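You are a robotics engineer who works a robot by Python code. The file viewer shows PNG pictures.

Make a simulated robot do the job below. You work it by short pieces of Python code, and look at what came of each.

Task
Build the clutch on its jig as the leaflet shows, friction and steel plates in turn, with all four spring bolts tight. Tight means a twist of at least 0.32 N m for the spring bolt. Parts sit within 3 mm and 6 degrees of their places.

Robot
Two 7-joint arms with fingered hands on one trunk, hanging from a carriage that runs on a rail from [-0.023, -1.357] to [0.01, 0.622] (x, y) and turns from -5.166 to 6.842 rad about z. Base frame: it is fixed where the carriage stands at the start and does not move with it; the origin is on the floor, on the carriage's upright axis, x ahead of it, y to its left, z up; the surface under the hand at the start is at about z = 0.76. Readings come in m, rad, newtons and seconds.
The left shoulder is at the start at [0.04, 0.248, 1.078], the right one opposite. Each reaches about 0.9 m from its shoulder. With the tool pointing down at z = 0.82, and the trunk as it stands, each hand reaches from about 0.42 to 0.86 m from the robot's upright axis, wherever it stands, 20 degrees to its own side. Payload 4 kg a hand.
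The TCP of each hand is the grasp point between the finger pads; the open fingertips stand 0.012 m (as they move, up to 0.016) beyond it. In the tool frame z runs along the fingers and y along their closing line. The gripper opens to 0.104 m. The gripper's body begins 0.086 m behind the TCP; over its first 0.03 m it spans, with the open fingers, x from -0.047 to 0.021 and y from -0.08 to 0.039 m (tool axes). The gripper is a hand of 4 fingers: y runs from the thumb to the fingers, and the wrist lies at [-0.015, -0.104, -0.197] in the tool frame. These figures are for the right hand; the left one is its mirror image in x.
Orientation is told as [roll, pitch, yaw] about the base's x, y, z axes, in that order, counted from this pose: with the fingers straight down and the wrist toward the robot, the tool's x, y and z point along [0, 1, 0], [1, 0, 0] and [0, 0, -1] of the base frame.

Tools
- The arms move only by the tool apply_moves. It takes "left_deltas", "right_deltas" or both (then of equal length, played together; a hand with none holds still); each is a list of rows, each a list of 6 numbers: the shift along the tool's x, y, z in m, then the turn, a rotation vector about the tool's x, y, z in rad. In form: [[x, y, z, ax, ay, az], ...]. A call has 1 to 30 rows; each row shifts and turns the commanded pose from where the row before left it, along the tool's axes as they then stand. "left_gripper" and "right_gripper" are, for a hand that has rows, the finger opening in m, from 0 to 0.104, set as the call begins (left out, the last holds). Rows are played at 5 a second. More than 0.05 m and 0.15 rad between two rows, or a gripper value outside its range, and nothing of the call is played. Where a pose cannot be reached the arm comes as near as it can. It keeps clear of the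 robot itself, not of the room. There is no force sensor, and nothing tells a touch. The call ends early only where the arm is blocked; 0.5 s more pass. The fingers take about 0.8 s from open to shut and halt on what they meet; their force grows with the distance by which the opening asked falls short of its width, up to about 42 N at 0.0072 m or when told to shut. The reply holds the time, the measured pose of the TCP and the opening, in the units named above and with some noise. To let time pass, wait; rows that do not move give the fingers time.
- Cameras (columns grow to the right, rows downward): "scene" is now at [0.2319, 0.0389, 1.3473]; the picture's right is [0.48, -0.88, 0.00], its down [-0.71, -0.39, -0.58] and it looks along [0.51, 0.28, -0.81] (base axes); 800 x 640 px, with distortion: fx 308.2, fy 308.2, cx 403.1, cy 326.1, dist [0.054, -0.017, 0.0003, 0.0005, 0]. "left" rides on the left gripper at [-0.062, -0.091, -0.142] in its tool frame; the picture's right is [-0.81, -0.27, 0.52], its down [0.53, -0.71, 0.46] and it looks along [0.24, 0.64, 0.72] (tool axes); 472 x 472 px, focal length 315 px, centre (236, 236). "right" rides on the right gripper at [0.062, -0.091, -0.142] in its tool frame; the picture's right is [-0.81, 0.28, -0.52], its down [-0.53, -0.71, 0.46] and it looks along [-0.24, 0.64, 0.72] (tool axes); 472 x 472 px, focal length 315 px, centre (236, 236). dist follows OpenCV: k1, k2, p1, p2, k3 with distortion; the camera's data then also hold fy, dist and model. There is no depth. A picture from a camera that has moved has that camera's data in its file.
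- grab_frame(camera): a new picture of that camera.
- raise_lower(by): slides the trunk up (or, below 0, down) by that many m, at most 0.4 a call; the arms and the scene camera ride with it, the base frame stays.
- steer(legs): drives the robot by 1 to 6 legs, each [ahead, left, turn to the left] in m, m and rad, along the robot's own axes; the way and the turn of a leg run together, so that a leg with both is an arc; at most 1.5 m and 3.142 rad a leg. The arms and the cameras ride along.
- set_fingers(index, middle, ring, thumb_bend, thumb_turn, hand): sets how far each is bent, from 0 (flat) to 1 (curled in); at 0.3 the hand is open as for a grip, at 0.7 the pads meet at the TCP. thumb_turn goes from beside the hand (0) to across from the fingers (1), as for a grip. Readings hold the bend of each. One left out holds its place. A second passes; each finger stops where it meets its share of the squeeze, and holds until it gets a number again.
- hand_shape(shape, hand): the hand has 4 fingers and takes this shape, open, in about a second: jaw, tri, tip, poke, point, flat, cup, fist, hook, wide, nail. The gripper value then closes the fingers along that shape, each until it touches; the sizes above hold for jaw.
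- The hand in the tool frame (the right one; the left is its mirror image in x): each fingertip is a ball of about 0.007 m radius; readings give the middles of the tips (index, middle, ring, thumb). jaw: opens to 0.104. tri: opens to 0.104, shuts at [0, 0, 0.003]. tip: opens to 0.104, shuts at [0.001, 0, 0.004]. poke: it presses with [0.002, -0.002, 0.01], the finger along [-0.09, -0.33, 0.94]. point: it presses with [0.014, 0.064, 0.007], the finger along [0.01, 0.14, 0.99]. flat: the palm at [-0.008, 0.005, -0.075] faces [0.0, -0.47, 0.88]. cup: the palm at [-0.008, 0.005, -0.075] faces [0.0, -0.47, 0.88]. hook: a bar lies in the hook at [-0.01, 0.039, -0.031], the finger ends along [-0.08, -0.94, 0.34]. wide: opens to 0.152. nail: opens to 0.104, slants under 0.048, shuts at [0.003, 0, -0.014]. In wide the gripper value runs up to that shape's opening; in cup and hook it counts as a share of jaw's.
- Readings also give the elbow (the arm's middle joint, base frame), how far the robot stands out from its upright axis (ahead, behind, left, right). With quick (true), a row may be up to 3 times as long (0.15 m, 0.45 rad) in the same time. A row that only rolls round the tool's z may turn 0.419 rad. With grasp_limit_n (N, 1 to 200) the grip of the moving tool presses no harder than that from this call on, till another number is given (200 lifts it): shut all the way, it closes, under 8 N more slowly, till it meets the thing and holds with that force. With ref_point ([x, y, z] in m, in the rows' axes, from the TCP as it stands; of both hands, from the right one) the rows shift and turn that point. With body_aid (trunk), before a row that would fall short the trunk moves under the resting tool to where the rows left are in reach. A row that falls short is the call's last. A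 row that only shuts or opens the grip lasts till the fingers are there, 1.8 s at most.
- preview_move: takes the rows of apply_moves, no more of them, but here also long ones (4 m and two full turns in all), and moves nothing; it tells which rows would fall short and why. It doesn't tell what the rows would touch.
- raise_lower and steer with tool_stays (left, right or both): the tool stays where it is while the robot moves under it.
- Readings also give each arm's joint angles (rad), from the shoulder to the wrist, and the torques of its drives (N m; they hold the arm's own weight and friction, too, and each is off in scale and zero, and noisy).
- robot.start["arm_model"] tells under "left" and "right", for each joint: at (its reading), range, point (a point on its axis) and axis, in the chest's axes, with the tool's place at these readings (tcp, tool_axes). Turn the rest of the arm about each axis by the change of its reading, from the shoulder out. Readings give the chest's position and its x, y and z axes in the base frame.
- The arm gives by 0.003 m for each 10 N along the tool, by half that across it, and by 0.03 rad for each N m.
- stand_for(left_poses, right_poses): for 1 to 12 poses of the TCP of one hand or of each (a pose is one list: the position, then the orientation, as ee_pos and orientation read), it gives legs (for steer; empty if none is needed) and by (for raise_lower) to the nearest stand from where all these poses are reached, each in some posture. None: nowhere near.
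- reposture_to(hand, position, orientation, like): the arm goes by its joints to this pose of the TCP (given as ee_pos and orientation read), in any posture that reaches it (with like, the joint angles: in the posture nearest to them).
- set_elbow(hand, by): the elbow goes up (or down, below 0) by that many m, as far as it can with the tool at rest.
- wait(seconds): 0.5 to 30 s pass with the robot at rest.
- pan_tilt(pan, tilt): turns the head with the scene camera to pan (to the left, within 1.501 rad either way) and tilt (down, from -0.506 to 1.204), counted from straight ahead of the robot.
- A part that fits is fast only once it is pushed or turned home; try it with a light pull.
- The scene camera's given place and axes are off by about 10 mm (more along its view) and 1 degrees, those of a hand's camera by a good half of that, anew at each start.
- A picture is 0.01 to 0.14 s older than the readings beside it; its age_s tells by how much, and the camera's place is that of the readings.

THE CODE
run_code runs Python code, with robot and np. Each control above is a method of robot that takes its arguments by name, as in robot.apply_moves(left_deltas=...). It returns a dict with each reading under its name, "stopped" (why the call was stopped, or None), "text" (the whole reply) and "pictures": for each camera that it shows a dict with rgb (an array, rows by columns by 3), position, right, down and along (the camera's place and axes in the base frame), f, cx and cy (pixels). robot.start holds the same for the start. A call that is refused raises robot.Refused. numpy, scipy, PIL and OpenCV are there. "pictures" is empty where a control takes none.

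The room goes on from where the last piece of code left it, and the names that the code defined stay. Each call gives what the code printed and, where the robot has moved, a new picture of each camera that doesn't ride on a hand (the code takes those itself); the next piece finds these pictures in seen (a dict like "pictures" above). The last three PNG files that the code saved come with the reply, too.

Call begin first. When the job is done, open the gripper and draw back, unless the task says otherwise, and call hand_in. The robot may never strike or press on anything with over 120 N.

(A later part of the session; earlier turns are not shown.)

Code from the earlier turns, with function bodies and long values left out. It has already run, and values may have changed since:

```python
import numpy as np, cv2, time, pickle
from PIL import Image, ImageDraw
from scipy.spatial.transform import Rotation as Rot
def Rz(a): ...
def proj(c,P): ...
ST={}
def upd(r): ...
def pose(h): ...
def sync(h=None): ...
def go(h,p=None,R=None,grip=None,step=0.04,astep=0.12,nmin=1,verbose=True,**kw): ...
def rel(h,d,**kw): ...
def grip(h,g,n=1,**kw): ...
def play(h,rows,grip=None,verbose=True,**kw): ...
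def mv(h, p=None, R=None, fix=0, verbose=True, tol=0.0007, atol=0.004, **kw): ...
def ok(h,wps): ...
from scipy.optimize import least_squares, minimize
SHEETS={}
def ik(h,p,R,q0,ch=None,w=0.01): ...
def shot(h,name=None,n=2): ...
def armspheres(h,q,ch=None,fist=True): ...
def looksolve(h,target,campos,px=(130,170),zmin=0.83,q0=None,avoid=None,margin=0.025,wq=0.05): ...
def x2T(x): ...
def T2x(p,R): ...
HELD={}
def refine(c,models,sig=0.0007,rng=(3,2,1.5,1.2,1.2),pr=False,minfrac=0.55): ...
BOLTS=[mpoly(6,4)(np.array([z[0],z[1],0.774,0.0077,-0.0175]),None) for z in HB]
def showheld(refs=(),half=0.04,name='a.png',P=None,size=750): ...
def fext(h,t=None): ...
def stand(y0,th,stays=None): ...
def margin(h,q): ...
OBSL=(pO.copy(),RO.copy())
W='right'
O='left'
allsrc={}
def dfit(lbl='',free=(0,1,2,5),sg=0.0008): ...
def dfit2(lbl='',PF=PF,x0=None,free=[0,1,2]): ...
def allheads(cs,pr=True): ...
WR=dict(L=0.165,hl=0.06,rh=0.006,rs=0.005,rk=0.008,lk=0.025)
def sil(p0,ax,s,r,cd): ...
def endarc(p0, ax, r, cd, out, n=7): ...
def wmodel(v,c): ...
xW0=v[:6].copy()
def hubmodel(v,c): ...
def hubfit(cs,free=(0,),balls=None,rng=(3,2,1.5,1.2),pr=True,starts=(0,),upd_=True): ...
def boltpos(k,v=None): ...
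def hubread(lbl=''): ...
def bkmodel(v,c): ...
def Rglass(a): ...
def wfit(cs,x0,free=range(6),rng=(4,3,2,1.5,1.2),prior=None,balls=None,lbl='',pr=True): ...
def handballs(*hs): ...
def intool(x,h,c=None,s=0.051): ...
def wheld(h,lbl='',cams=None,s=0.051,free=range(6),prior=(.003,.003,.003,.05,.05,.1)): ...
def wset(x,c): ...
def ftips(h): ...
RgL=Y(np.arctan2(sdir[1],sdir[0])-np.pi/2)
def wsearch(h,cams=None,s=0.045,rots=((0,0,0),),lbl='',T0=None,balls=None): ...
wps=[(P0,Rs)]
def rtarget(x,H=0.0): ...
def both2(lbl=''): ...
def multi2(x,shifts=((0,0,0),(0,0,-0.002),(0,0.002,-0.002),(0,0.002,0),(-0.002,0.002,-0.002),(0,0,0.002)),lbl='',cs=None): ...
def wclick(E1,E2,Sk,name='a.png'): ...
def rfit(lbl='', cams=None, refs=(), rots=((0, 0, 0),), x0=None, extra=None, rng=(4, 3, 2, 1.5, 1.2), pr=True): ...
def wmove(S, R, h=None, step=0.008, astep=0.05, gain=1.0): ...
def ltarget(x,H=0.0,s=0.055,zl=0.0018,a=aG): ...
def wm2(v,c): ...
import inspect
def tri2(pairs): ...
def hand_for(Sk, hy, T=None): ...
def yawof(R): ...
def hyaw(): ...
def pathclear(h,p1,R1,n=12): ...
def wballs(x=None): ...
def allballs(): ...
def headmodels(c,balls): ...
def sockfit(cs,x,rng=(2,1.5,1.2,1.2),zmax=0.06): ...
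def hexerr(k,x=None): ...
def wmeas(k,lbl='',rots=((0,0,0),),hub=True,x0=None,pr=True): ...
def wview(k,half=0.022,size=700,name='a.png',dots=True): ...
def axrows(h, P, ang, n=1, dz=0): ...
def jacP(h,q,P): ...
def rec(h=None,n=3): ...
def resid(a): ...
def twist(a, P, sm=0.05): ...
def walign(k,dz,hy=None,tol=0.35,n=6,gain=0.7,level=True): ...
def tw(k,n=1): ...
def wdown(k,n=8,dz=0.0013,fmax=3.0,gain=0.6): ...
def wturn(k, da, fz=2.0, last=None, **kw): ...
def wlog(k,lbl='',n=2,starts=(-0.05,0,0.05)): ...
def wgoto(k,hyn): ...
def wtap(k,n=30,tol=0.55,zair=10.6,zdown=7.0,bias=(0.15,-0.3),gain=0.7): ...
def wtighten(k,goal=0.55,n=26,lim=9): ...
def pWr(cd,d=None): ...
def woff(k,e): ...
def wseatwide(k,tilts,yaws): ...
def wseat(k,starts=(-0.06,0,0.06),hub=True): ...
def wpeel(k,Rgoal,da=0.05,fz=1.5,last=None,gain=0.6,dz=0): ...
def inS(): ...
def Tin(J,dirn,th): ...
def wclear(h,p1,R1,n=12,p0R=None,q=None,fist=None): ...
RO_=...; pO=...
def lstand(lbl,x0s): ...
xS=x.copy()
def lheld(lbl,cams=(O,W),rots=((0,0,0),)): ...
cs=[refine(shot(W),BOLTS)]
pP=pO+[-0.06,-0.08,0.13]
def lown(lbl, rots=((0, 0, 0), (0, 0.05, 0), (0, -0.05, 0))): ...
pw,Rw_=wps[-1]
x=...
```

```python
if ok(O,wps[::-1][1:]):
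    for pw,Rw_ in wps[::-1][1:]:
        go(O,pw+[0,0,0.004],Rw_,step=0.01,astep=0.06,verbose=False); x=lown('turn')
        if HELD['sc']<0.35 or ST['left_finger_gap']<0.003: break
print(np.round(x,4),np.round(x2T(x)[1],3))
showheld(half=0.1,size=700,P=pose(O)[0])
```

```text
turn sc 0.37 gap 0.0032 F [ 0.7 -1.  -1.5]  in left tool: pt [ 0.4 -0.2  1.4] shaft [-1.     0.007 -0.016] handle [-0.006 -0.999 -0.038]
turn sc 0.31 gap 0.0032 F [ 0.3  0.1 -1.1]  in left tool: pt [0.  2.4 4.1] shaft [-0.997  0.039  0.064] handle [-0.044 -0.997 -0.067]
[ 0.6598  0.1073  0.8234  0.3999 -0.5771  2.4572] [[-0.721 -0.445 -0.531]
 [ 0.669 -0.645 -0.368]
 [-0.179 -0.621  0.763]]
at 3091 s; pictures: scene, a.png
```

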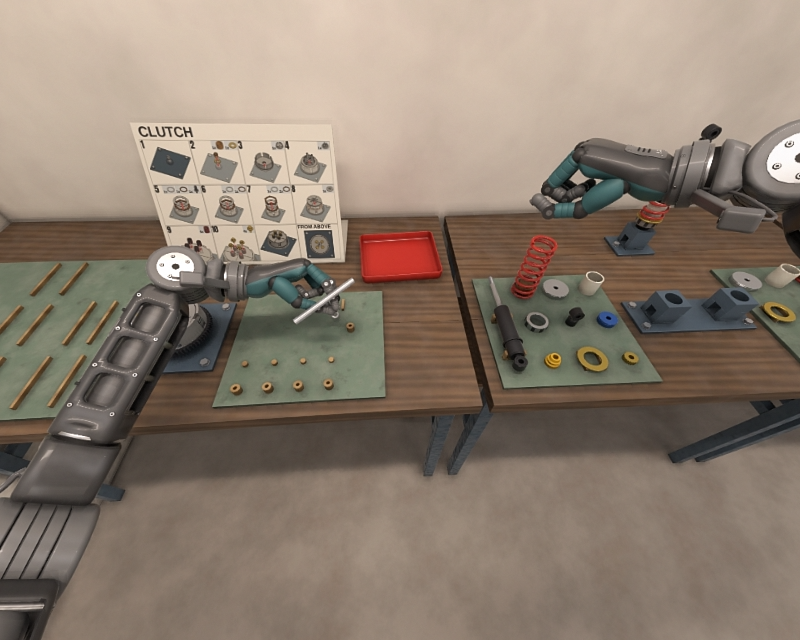

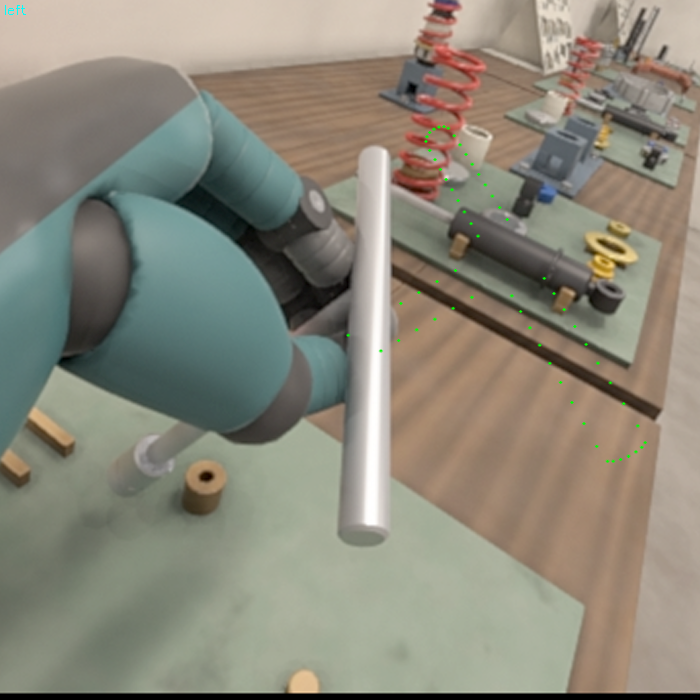

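```python
c=HELD['cs'][0]; M=SHEETS['a.png'][0][1]; inv=lambda u:(np.array(u,float)-M[:,2])/M[0,0]
pts={'E+':inv((364,535)),'E-':inv((374,155)),'S':inv((123,482))}; print(pts)
loc={'E+':np.array([WR['hl'],0,WR['L']]),'E-':np.array([-WR['hl'],0,WR['L']]),'S':np.zeros(3)}
pt,Rt=c['tool']; sols=[]
def fres(x):
    p,R=x2T(x); pin=Rt.T@(p+R[:,2]*(WR['L']-0.052)-pt)
    return np.concatenate([proj(c,p+R@loc[k])-pts[k] for k in pts]+[(pin-[0,0,-0.004])/0.006])
for rv in ((0,0,0),(0,0.4,0),(0,-0.4,0),(0.5,0,0),(-0.5,0,0)):
    R0n=Rot.from_rotvec(rv).as_matrix()@np.stack([[0,-1.,0],np.cross([-1.,0,0],[0,-1.,0]),[-1.,0,0]],1)
    s_=least_squares(fres,T2x(pt+Rt@(-R0n[:,2]*0.0877),Rt@R0n)); sols.append((s_.cost,s_.x))
sols.sort(key=lambda a:a[0]); print([round(a[0],2) for a in sols]); wset(sols[0][1],c); x=lown('refit'); print(ftips(O)); print(np.round(x,4))
showheld(half=0.1,size=700,P=pose(O)[0])
sc_=robot.grab_frame(camera='scene')['pictures']['scene']; Image.fromarray(cv2.resize(sc_['rgb'][230:350,260:400],(980,840),interpolation=cv2.INTER_CUBIC)).save('b.png')
```

```text
{'E+': array([171.3888, 340.241 ]), 'E-': array([171.8626, 322.2361]), 'S': array([159.9699, 337.7298])}
[np.float64(2045.06), np.float64(2691.32), np.float64(2691.32), np.float64(2691.32), np.float64(2691.32)]
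refit sc 0.00 gap 0.0032 F [ 0.3  0.1 -1.1]  in left tool: pt [154.9  95.7 152.8] shaft [0.445 0.509 0.737] handle [ 0.285 -0.861  0.422]
[[-8.0, 5.3, 2.7], [9.7, 4.9, 1.6], [25.0, -4.8, -66.0], [0.2, -3.6, 1.1]]
[ 0.6744  0.0187  0.7641  2.0913  0.854  -1.6861]
at 3091 s; pictures: a.png, b.png
```

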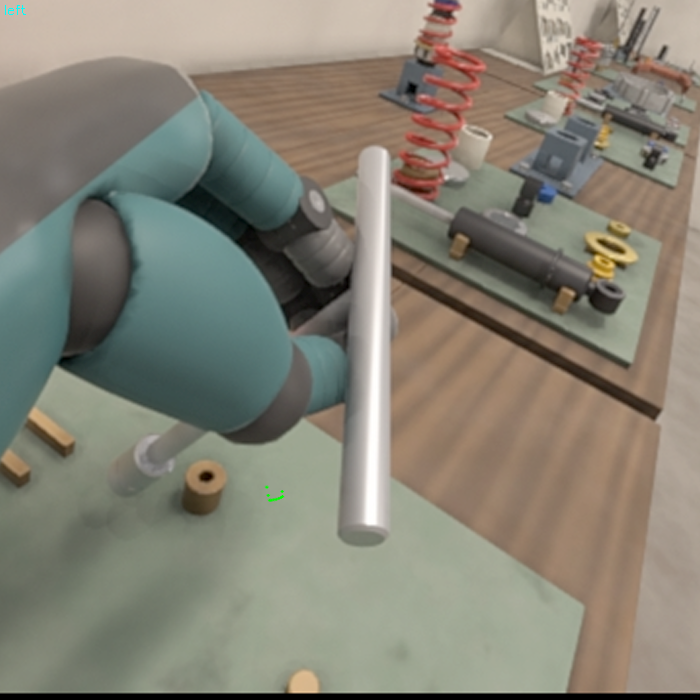

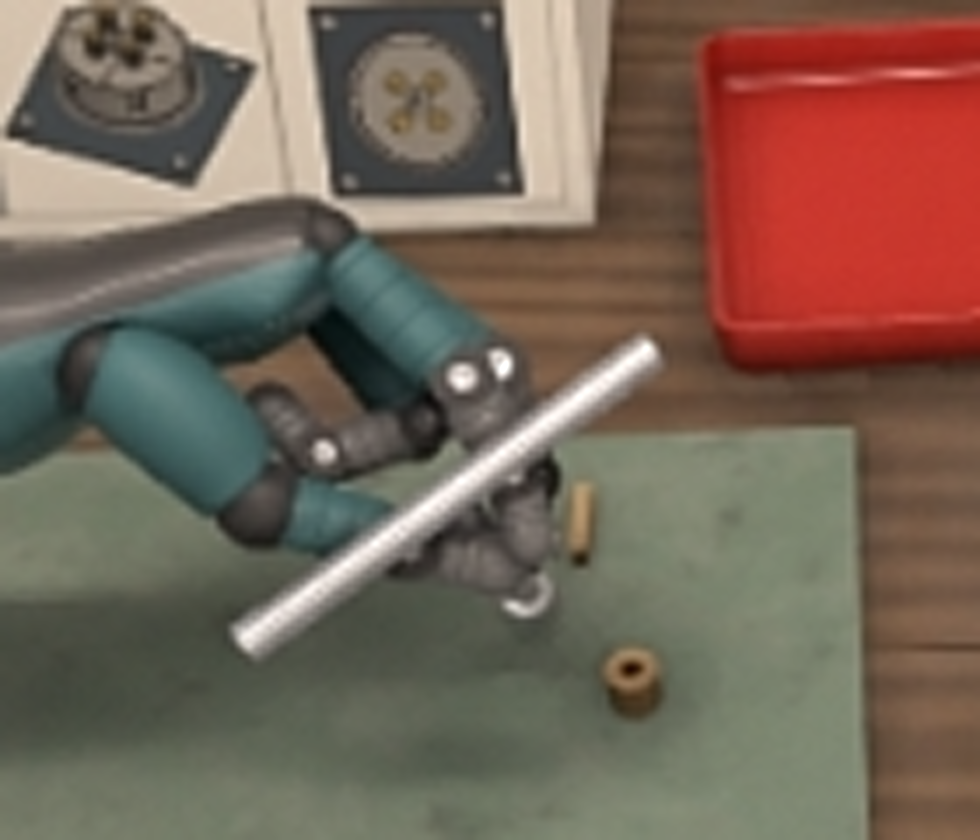

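```python
c=HELD['cs'][0]; P=pose(O)[0]; uv=proj(c,P); s_=700/(2*0.1*c['f']/((P-c['position'])@c['along'])); inv=lambda u:uv+(np.array(u,float)-350)/s_
pts={'E+':inv((364,535)),'E-':inv((374,155)),'S':inv((123,482))}; print(pts)
pt,Rt=c['tool']; sols=[]
for rv in ((0,0,0),(0,0.4,0),(0,-0.4,0),(0.5,0,0),(-0.5,0,0)):
    R0n=Rot.from_rotvec(rv).as_matrix()@np.stack([[0,-1.,0],np.cross([-1.,0,0],[0,-1.,0]),[-1.,0,0]],1)
    so=least_squares(fres,T2x(pt+Rt@(-R0n[:,2]*0.0877),Rt@R0n)); sols.append((so.cost,so.x))
sols.sort(key=lambda a:a[0]); print([round(a[0],2) for a in sols]); wset(sols[0][1],c); x=lown('refit'); print(np.round(x,4))
showheld(half=0.1,size=700,P=pose(O)[0])
```

```text
{'E+': array([225.4187, 390.7712]), 'E-': array([230.5374, 196.2629]), 'S': array([102.0595, 363.6424])}
[np.float64(12.11), np.float64(12.11), np.float64(12.11), np.float64(12.11), np.float64(12.11)]
refit sc 0.76 gap 0.0032 F [ 0.3  0.1 -1.1]  in left tool: pt [29.2  2.4 -7.1] shaft [-0.957 -0.093 -0.273] handle [ 0.164 -0.955 -0.248]
[ 0.6741  0.0945  0.7958  0.033  -0.4794  2.1634]
at 3091 s; pictures: a.png
```

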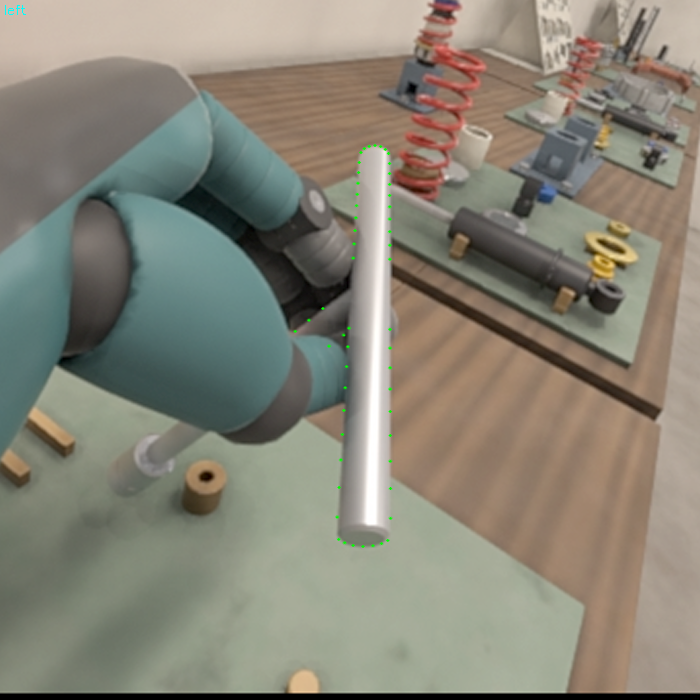

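```python
Trel=(HELD['T'][0].copy(),HELD['T'][1].copy()); Rc0=pose(O)[1].copy(); rvL=Rot.from_matrix(RgL@Rc0.T).as_rotvec(); SK=np.array([0.680,-0.087])
def laypose(s,T=None,lift=0):
    p,R=T or Trel; Rt=Rot.from_rotvec(rvL*s).as_matrix()@Rc0; z=(Rt@R)[:,2]; Sk=np.r_[SK,0.760+0.00775*np.hypot(z[0],z[1])+lift]; return Sk-Rt@p,Rt,z
q=np.array(ST[O+'_joint angles']); QL=[]
for s in np.linspace(0,1,6):
    p,R,z=laypose(s); q,er=ik(O,p,R,q); QL.append(q); X,r=armspheres(O,q,fist=False); print('%.1f'%s,np.round(p,4),np.round(z,2),'err %.3f'%er,margin(O,q).min(),'zmin %.3f'%(X[:,2]-r)[X[:,0]>0.45].min())
pO,RO_,qO=looksolve(W,np.array([0.61,-0.09,0.79]),np.array([0.53,-0.29,0.98]),px=(110,250),zmin=0.91,avoid=QL[0],margin=0.06)
Xr,rr=armspheres(W,qO)
print([round((np.linalg.norm(armspheres(O,q,fist=False)[0][:,None]-Xr[None],axis=2)-armspheres(O,q,fist=False)[1][:,None]-rr[None]).min(),3) for q in QL])
wclear(W,pO,RO_); print(ok(W,[(pO,RO_)]))
```

```text
0.0 [ 0.6192 -0.1019  0.8599] [-0.46 -0.03  0.89] err 0.000 0.53 zmin 0.832
0.2 [ 0.6036 -0.1057  0.8484] [-0.6  -0.08  0.8 ] err 0.000 0.53 zmin 0.821
0.4 [ 0.5899 -0.1061  0.8343] [-0.72 -0.1   0.69] err 0.000 0.53 zmin 0.809
0.6 [ 0.5787 -0.1029  0.8183] [-0.82 -0.09  0.56] err 0.000 0.54 zmin 0.796
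0.8 [ 0.5707 -0.0964  0.8013] [-0.91 -0.06  0.42] err 0.000 0.55 zmin 0.782
1.0 [ 0.5663 -0.0869  0.7843] [-0.96  0.    0.27] err 0.000 0.56 zmin 0.764
look p [ 0.6414 -0.2235  0.8942] o [ 0.0696 -0.3957  0.9763] cam [ 0.517  -0.3107  0.9981] px [ 92. 252.] q [ 1.48  1.03 -1.41  1.46  2.24 -0.84 -0.79] cost 0.219
[np.float64(0.059), np.float64(0.055), np.float64(0.062), np.float64(0.074), np.float64(0.085), np.float64(0.094)]
right ikerr 0.000 wrench 0.576 clutch 0.537 other 0.227 margin 0.59 leaflet 0.257 zmin 0.910
True
at 3091 s; pictures: scene
```

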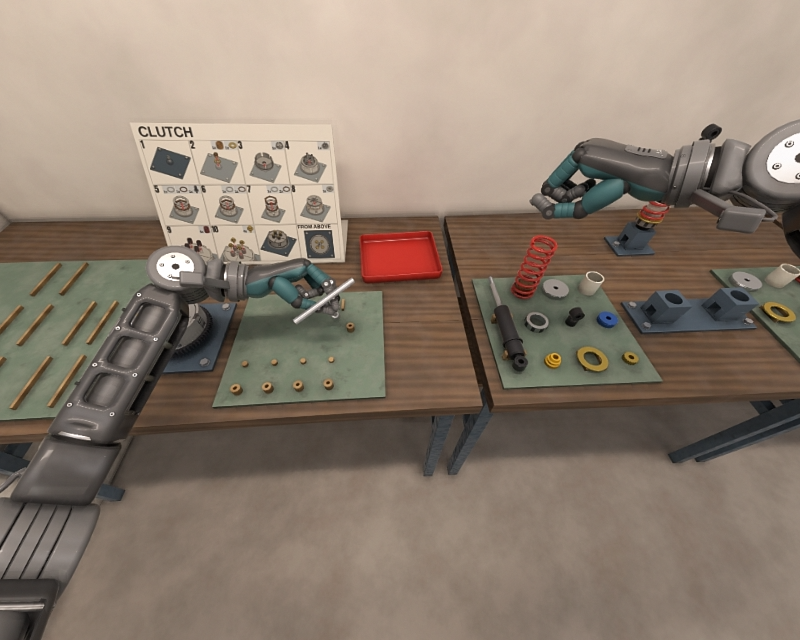

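```python
mv(W,pO+[0,-0.01,0.025],RO_,step=0.025,astep=0.08)
sync(O); rel(O,[0,0,0.02],step=0.006,verbose=False); p,R,z=laypose(0,lift=0.052)
if ok(O,[(p,R)]):
    go(O,p,R,step=0.012,verbose=False); go(O,laypose(0,lift=0.012)[0],R,step=0.008)
def lboth(lbl,rots=((0,0,0),(0,0.06,0),(0,-0.06,0),(0.1,0,0),(-0.1,0,0)),x0s=()):
    cs=[shot(O),shot(W)]; pt,Rt=cs[0]['tool']; p0,R0_=HELD['T']; pin=p0+R0_[:,2]*(WR['L']-0.025); best=None; X,r=handballs(O,W)
    cand=[T2x(pt+Rt@(pin-(Rot.from_rotvec(rv).as_matrix()@R0_)[:,2]*(WR['L']-0.025)),Rt@Rot.from_rotvec(rv).as_matrix()@R0_) for rv in rots]+list(x0s)
    for x0 in cand:
        x=wfit(cs,x0,balls=(X,r*0.8),pr=False,rng=(7,5,3,2,1.5,1.2))
        if best is None or HELD['sc']>best[0]: best=(HELD['sc'],x,HELD['cs'])
    HELD['sc'],x,HELD['cs']=best; HELD['x']=x; wset(x,cs[0]); p,R=x2T(x)
    print(lbl,'S',np.round(p,4),'J',np.round(p+R[:,2]*WR['L'],4),'handle',np.round(R[:,0],2),'sc %.2f gap %.4f'%(best[0],ST['left_finger_gap']),'F',np.round(fext(O),1),end=''); intool(x,O,s=0.025); return x
x=lboth('over place'); showheld(half=0.1,size=700,P=x[:3]+x2T(x)[1][:,2]*0.08)
```

```text
right p [ 0.6409 -0.2347  0.9199] o [ 0.07  -0.393  0.97 ] gap 0.0 err mm [-0.5 -1.2  0.7] mrad [-2.  2. -6.] t 3093.2
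left p [ 0.619  -0.1007  0.87  ] o [-0.959 -0.255 -0.718] gap 0.0032 err mm [-0.2  1.2 -1.9] mrad [0. 0. 0.] t 3099.3
over place S [ 0.6815 -0.0877  0.7736] J [ 0.6165 -0.0916  0.8971] handle [-0.5   0.83 -0.24] sc 0.50 gap 0.0032 F [-0.3 -0.9 -1.6]  in left tool: pt [  4.1   0.9 -13.4] shaft [-0.957 -0.1   -0.272] handle [ 0.169 -0.954 -0.246]
at 3099 s; pictures: scene, a.png
```

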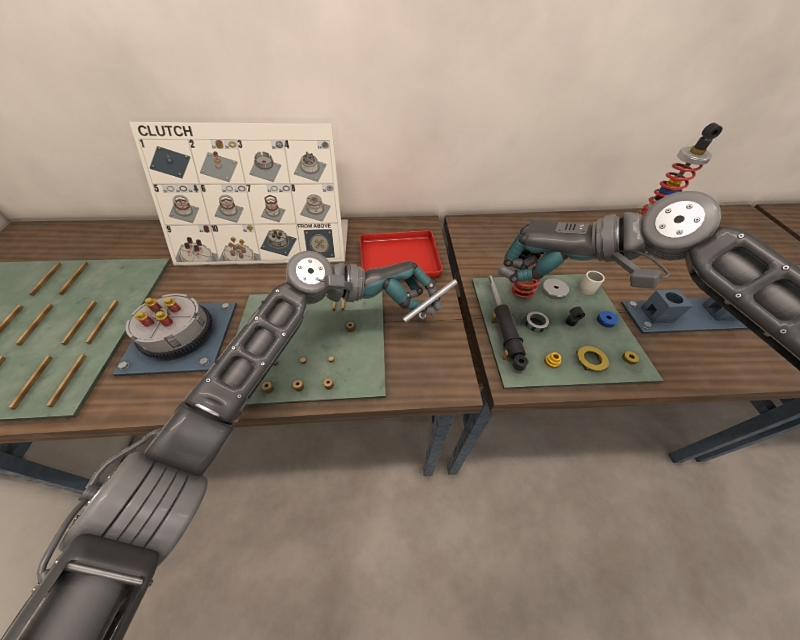

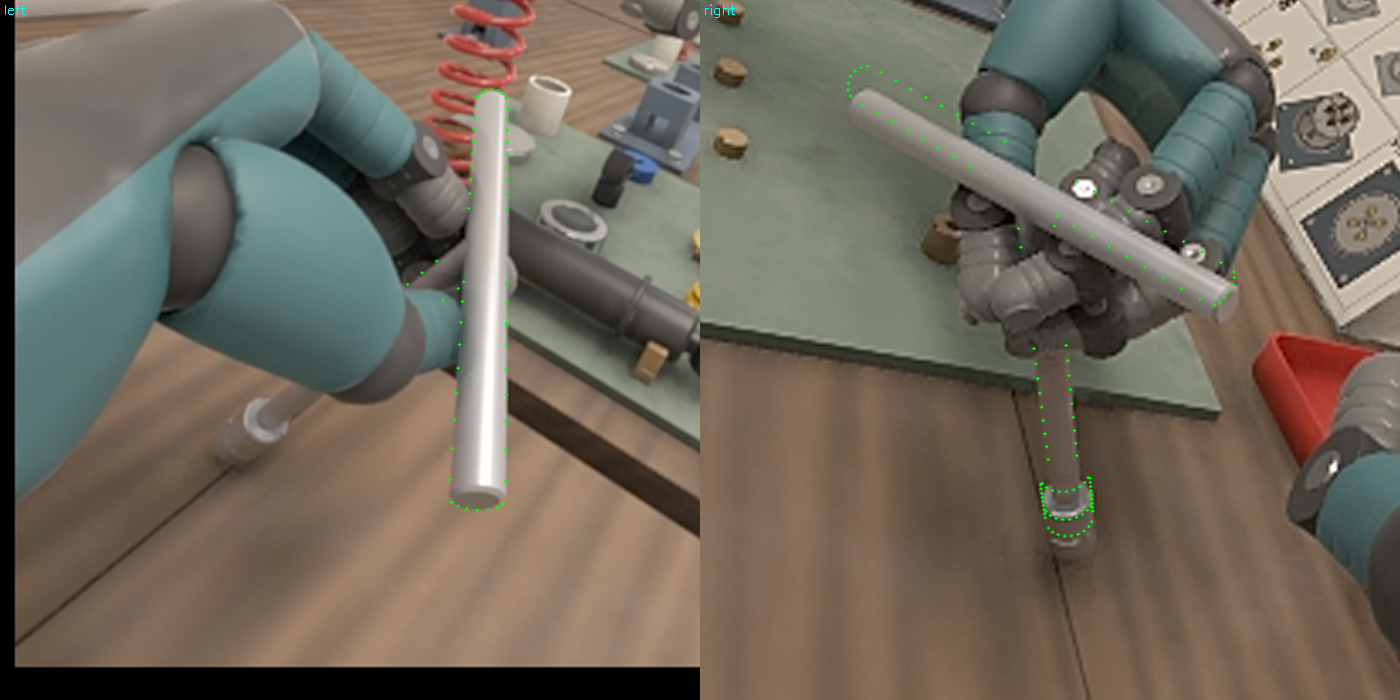

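```python
c=HELD['cs'][0]; dv=x[:3]+x2T(x)[1][:,2]*0.1-c['position']; dv/=np.linalg.norm(dv)
x=lboth('refit',x0s=[x+np.r_[dv*t,0,0,0] for t in (0.004,0.007,0.01)])
for s in (0,0.15,0.3,0.45,0.6):
    p,R,z=laypose(s,HELD['T'] if HELD['sc']>0.45 else None); print('   to',np.round(p,4))
    if HELD['sc']>0.45: Trel=(HELD['T'][0].copy(),HELD['T'][1].copy())
    go(O,p,R,step=0.005,astep=0.04,verbose=False); x=lboth('s%.2f'%s)
    if HELD['sc']<0.33 or fext(O)[2]>5: break
showheld(half=0.1,size=700,P=x[:3]+x2T(x)[1][:,2]*0.08)
```

```text
refit S [ 0.6817 -0.096   0.77  ] J [ 0.6179 -0.0963  0.8942] handle [-0.5   0.83 -0.26] sc 0.64 gap 0.0032 F [-0.3 -0.9 -1.6]  in left tool: pt [ 5.5  4.4 -8.5] shaft [-0.949 -0.108 -0.296] handle [ 0.181 -0.957 -0.228]
   to [ 0.6177 -0.0921  0.8641]
s0.00 S [ 0.6809 -0.086   0.7633] J [ 0.6166 -0.086   0.8873] handle [-0.5   0.82 -0.26] sc 0.62 gap 0.0032 F [ 0.4 -0.9 -1.5]  in left tool: pt [ 5.5  3.4 -9.1] shaft [-0.948 -0.113 -0.296] handle [ 0.184 -0.957 -0.225]
   to [ 0.6063 -0.0963  0.8561]
s0.15 S [ 0.6825 -0.086   0.7646] J [ 0.6041 -0.0929  0.8801] handle [-0.4   0.89 -0.22] sc 0.65 gap 0.0032 F [ 0.3 -0.1 -1.4]  in left tool: pt [ 5.3  4.1 -8.8] shaft [-0.949 -0.113 -0.296] handle [ 0.185 -0.955 -0.231]
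   to [ 0.5954 -0.0973  0.8468]
s0.30 S [ 0.6816 -0.0861  0.7663] J [ 0.5894 -0.0952  0.8709] handle [-0.29  0.94 -0.18] sc 0.66 gap 0.0032 F [-0.  -0.3 -1.2]  in left tool: pt [  3.9   5.6 -10.2] shaft [-0.949 -0.124 -0.291] handle [ 0.194 -0.954 -0.227]
   to [ 0.5852 -0.095   0.8335]
s0.45 S [ 0.684  -0.0863  0.7681] J [ 0.5776 -0.096   0.8581] handle [-0.2   0.97 -0.13] sc 0.58 gap 0.0032 F [-0.  -0.6 -1.2]  in left tool: pt [  3.9   6.4 -10. ] shaft [-0.952 -0.14  -0.272] handle [ 0.202 -0.956 -0.213]
   to [ 0.5758 -0.0906  0.8201]
s0.60 S [ 0.6812 -0.0848  0.7688] J [ 0.5632 -0.0935  0.8431] handle [-0.11  0.99 -0.06] sc 0.52 gap 0.0032 F [-0.  -0.3 -1.2]  in left tool: pt [  3.2   7.2 -11.3] shaft [-0.958 -0.14  -0.25 ] handle [ 0.194 -0.96  -0.203]
at 3106 s; pictures: scene, a.png
```

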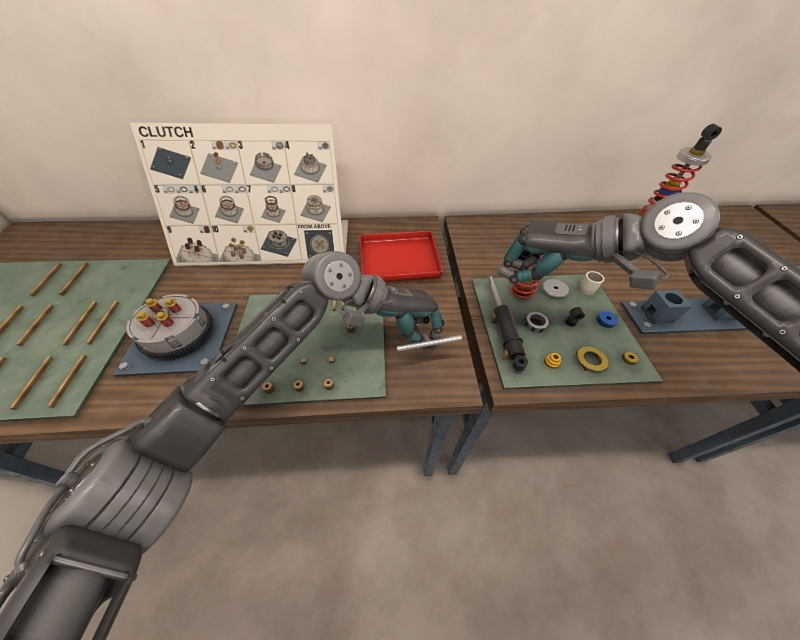

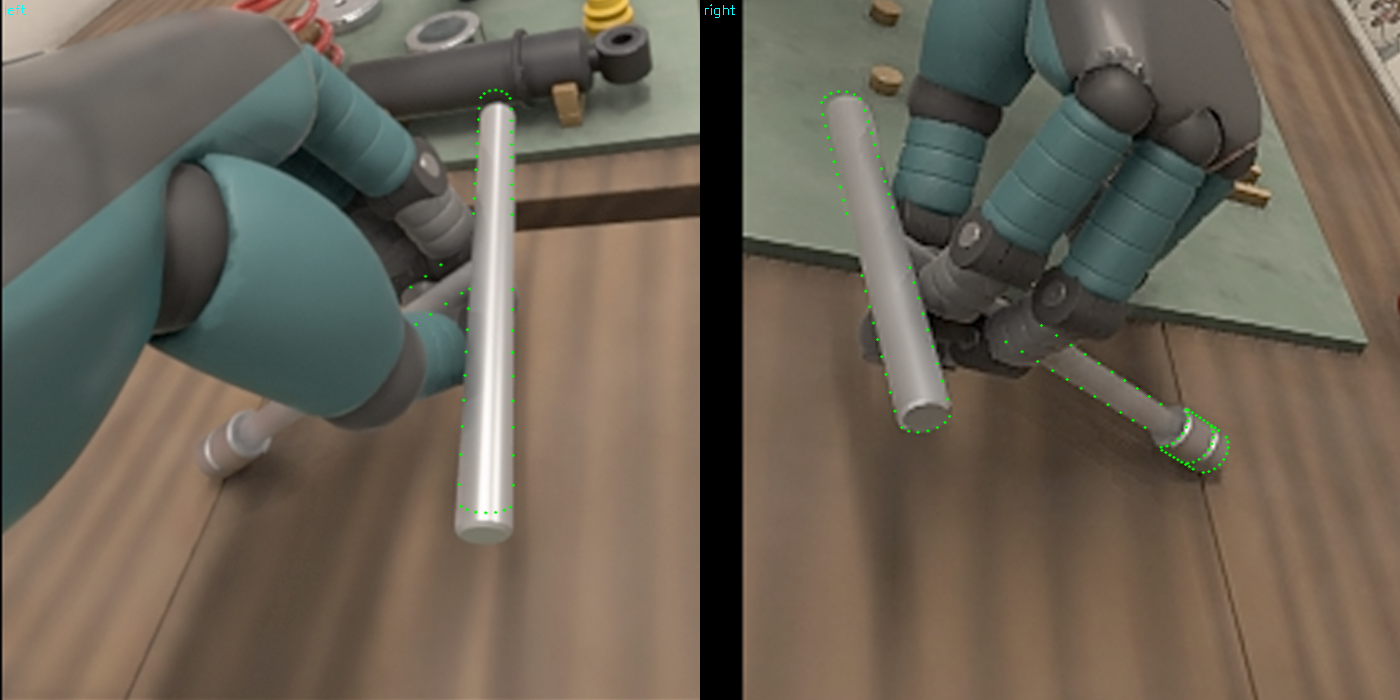

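```python
for s,dy,zz in ((0.75,-0.003,None),(0.9,-0.009,None),(1.0,-0.016,0.785),(1.0,-0.016,0.776)):
    p,R,z=laypose(s); p[1]+=dy
    if zz: p[2]=zz
    if zz==0.776: p[0]-=0.0015
    print('   to',np.round(p,4)); go(O,p,R,step=0.005,astep=0.04,verbose=False); x=lboth('s%.2f'%s)
    if fext(O)[2]>5: break
print(pose(O)[0]); showheld(half=0.1,size=700,P=x[:3]+x2T(x)[1][:,2]*0.08)
```

```text
to [ 0.5703 -0.089   0.8083]
s0.75 S [ 0.6832 -0.0849  0.7664] J [ 0.5571 -0.0898  0.8262] handle [-0.01  1.    0.06] sc 0.59 gap 0.0032 F [ 0.2 -0.  -1.2]  in left tool: pt [ 6.3  3.4 -9.2] shaft [-0.959 -0.138 -0.248] handle [ 0.195 -0.955 -0.222]
   to [ 0.5666 -0.0888  0.7964]
s0.90 S [ 0.6826 -0.0903  0.7669] J [ 0.5504 -0.0903  0.8122] handle [0.06 0.98 0.17] sc 0.57 gap 0.0032 F [ 0.4 -0.3 -1.7]  in left tool: pt [ 6.1  3.4 -9.2] shaft [-0.959 -0.129 -0.253] handle [ 0.191 -0.953 -0.238]
   to [ 0.5653 -0.0909  0.785 ]
s1.00 S [ 0.681  -0.0961  0.7684] J [ 0.5447 -0.094   0.7991] handle [0.09 0.95 0.31] sc 0.53 gap 0.0032 F [-0.3 -0.3 -1.7]  in left tool: pt [ 5.1  4.3 -9.3] shaft [-0.969 -0.11  -0.219] handle [ 0.176 -0.934 -0.311]
   to [ 0.5638 -0.0909  0.776 ]
s1.00 S [ 0.6823 -0.0973  0.7684] J [ 0.544  -0.095   0.7879] handle [0.07 0.91 0.42] sc 0.55 gap 0.0030 F [-0.2  0.2 -1.2]  in left tool: pt [ 4.5  4.3 -9.9] shaft [-0.984 -0.114 -0.138] handle [ 0.162 -0.896 -0.413]
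[ 0.5632 -0.0916  0.7747]
at 3111 s; pictures: scene, a.png
```

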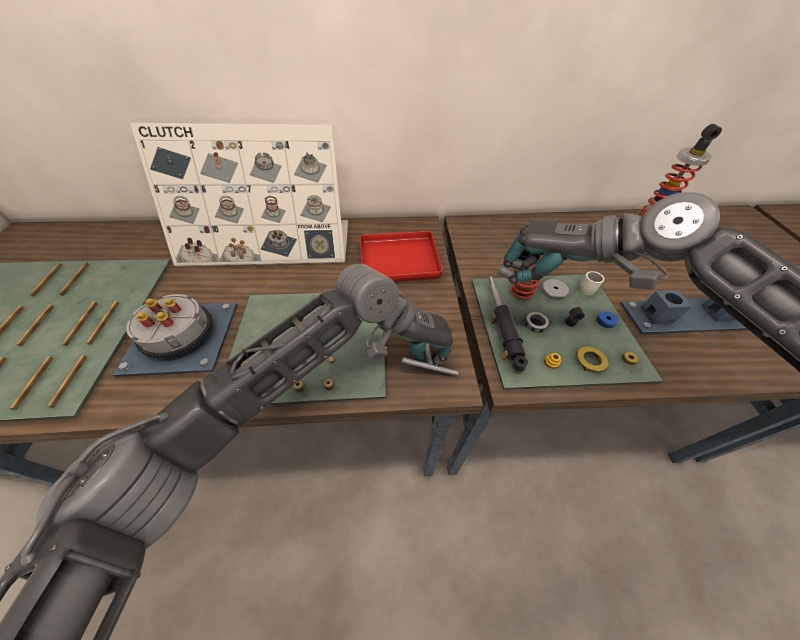

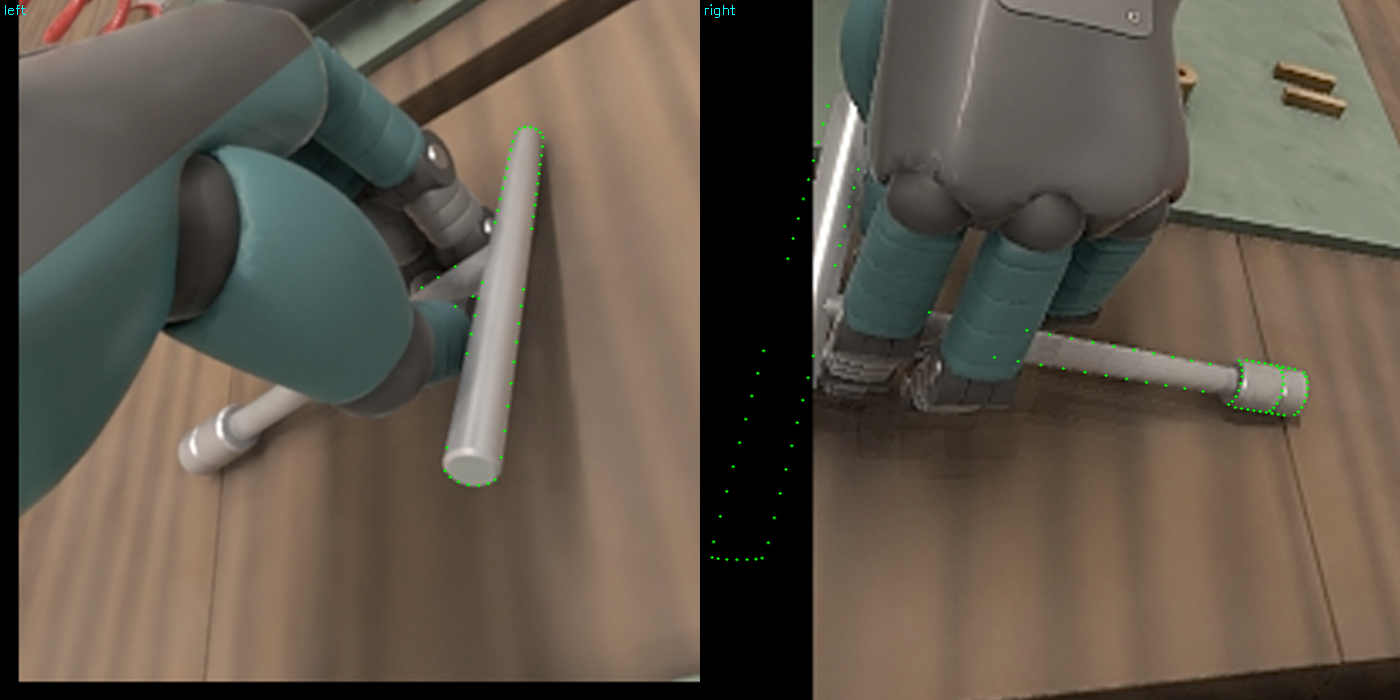

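```python
for g in (0.007,0.011,0.016,0.03):
    grip(O,g,n=3,verbose=False); print(g,ST['left_finger_gap'],np.round(fext(O),1))
sync(O); rel(O,[0.006,0,0.004],step=0.003,verbose=False); rel(O,[0,0,0.05],step=0.008)
cs=[shot(O),shot(W)]; best=None; X,r=handballs(O,W)
for dy in (-0.012,-0.006,0,0.006,0.012):
  for hd in (0,-0.06,-0.12):
    p,R=x2T(xW0); Jc=p+R[:,2]*WR['L']+[0,dy,0]; Rn=Rz(hd)@R
    x=wfit(cs,T2x(Jc-Rn[:,2]*WR['L'],Rn),balls=(X,r*0.8),pr=False,rng=(7,5,3,2,1.5,1.2))
    if best is None or HELD['sc']>best[0]: best=(HELD['sc'],x,HELD['cs'])
HELD['sc'],x,HELD['cs']=best; HELD['x']=x; p,R=x2T(x); p0,R0w=x2T(xW0)
print('sc %.2f'%best[0],'socket moved mm',np.round((p-p0)*1000,1),'junction mm',np.round((p+R[:,2]*WR['L']-p0-R0w[:,2]*WR['L'])*1000,1),'turn deg %.1f'%np.degrees(Rot.from_matrix(R@R0w.T).magnitude()))
showheld(half=0.11,size=700,P=p+R[:,2]*0.08)
```

```text
0.007 0.0078 [-0.2 -0.2 -0.1]
0.011 0.0111 [-0.1  0.1  0.2]
0.016 0.0155 [0.1 0.1 0.3]
0.03 0.0287 [ 0.1  0.2 -0.2]
left p [ 0.5709 -0.0904  0.8278] o [-0.001  0.004 -1.473] gap 0.0287 err mm [ 2.8  1.2 -1.1] mrad [0. 0. 0.] t 3117.5
sc 0.58 socket moved mm [ 1.2 -5.3  0.3] junction mm [ 0.6  9.1 -1.2] turn deg 6.0
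at 3117 s; pictures: scene, a.png
```

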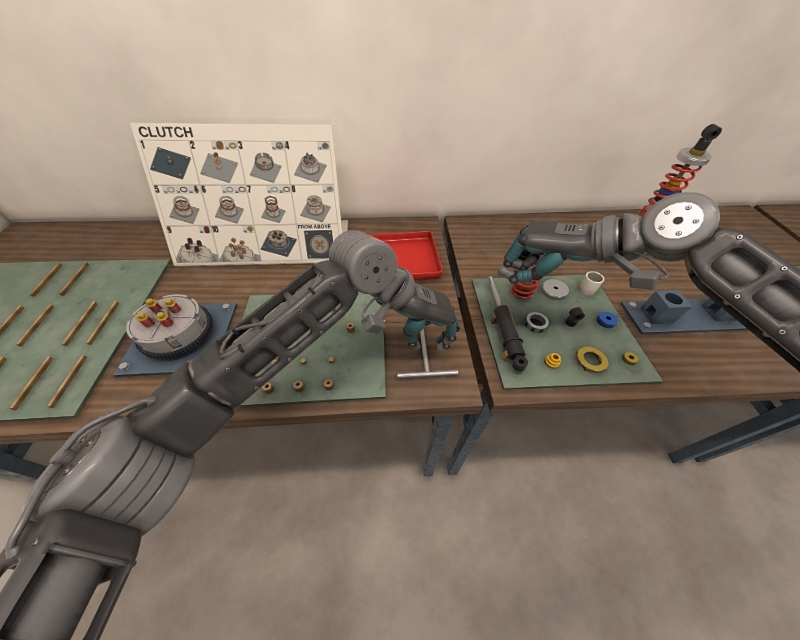

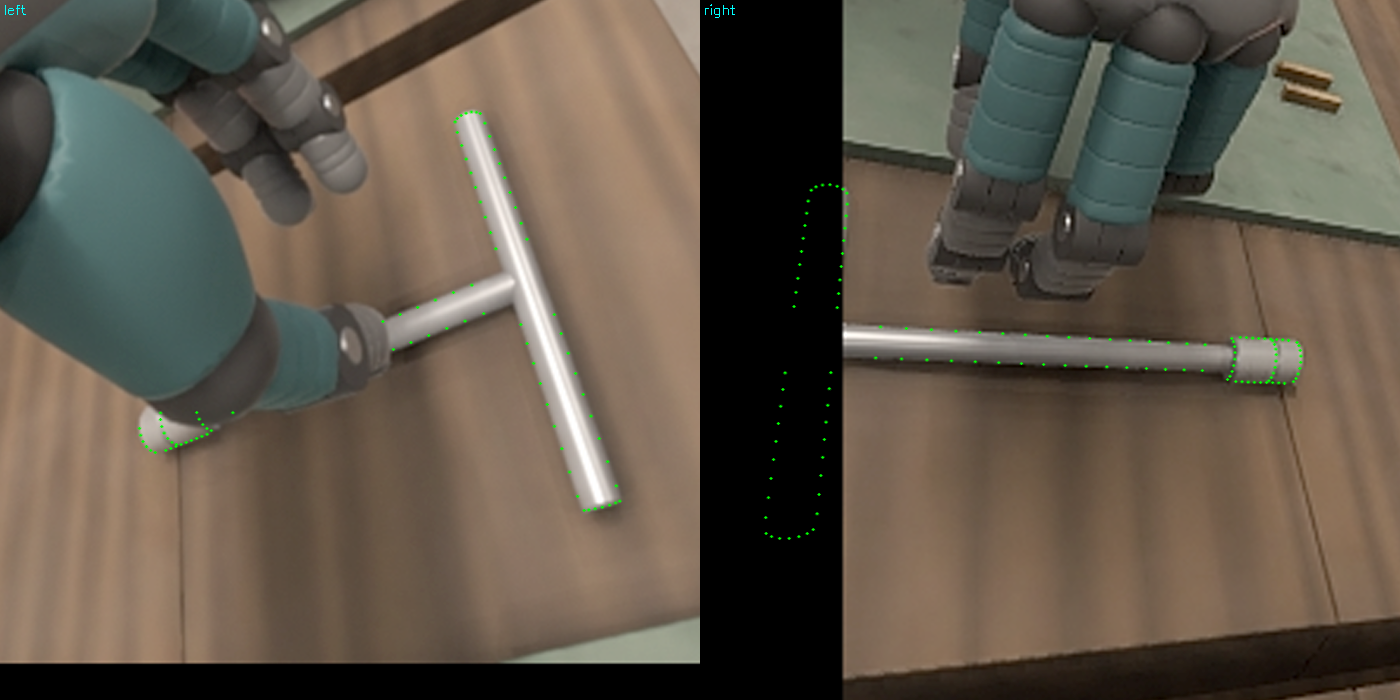

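```python
mv(W,pP+[0,-0.42,0],pose(W)[1],step=0.03,verbose=False)
mv(O,pose(O)[0]+[0.02,0.03,0.10],step=0.025,verbose=False)
upd(robot.hand_shape(shape='fist',hand=O)); sync(O)
pLc=OBSL[0]+[0,-0.42+0.03,0.14]; pathclear(O,pLc,OBSL[1])
if ok(O,[(pLc,OBSL[1])]):
    mv(O,pLc,OBSL[1],step=0.03,astep=0.1)
    for h in (O,W):
        X,r=armspheres(h,ST[h+'_joint angles'],fist=True); k=X[:,0]>0.45; print(h,'zmin',np.round((X[k,2]-r[k]).min(),3))
    stand(0.42,0.0); sync()
    if ok(O,[OBSL]): mv(O,*OBSL,step=0.03)
    pO,RO_,qO=looksolve(W,np.array([0.672,0.411,0.83]),np.array([0.60,0.24,0.98]),px=(120,260),zmin=0.87,margin=0.05)
    pathclear(W,pO,RO_); print(ok(W,[(pO,RO_)]))
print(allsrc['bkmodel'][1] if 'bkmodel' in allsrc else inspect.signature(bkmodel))
```

```text
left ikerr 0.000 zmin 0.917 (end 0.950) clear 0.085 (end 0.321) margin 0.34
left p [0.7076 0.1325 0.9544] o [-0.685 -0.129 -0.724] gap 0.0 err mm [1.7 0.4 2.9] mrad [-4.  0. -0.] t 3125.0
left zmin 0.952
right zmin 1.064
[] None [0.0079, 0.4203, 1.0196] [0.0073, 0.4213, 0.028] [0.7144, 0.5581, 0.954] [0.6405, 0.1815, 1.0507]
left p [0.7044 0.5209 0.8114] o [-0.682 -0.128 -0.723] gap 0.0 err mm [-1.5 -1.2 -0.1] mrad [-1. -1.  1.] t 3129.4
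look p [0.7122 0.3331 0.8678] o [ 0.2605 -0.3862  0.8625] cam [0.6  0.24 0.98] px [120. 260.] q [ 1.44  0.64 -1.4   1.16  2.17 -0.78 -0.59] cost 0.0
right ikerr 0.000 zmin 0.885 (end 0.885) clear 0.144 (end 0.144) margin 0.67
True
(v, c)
at 3129 s; pictures: scene
```

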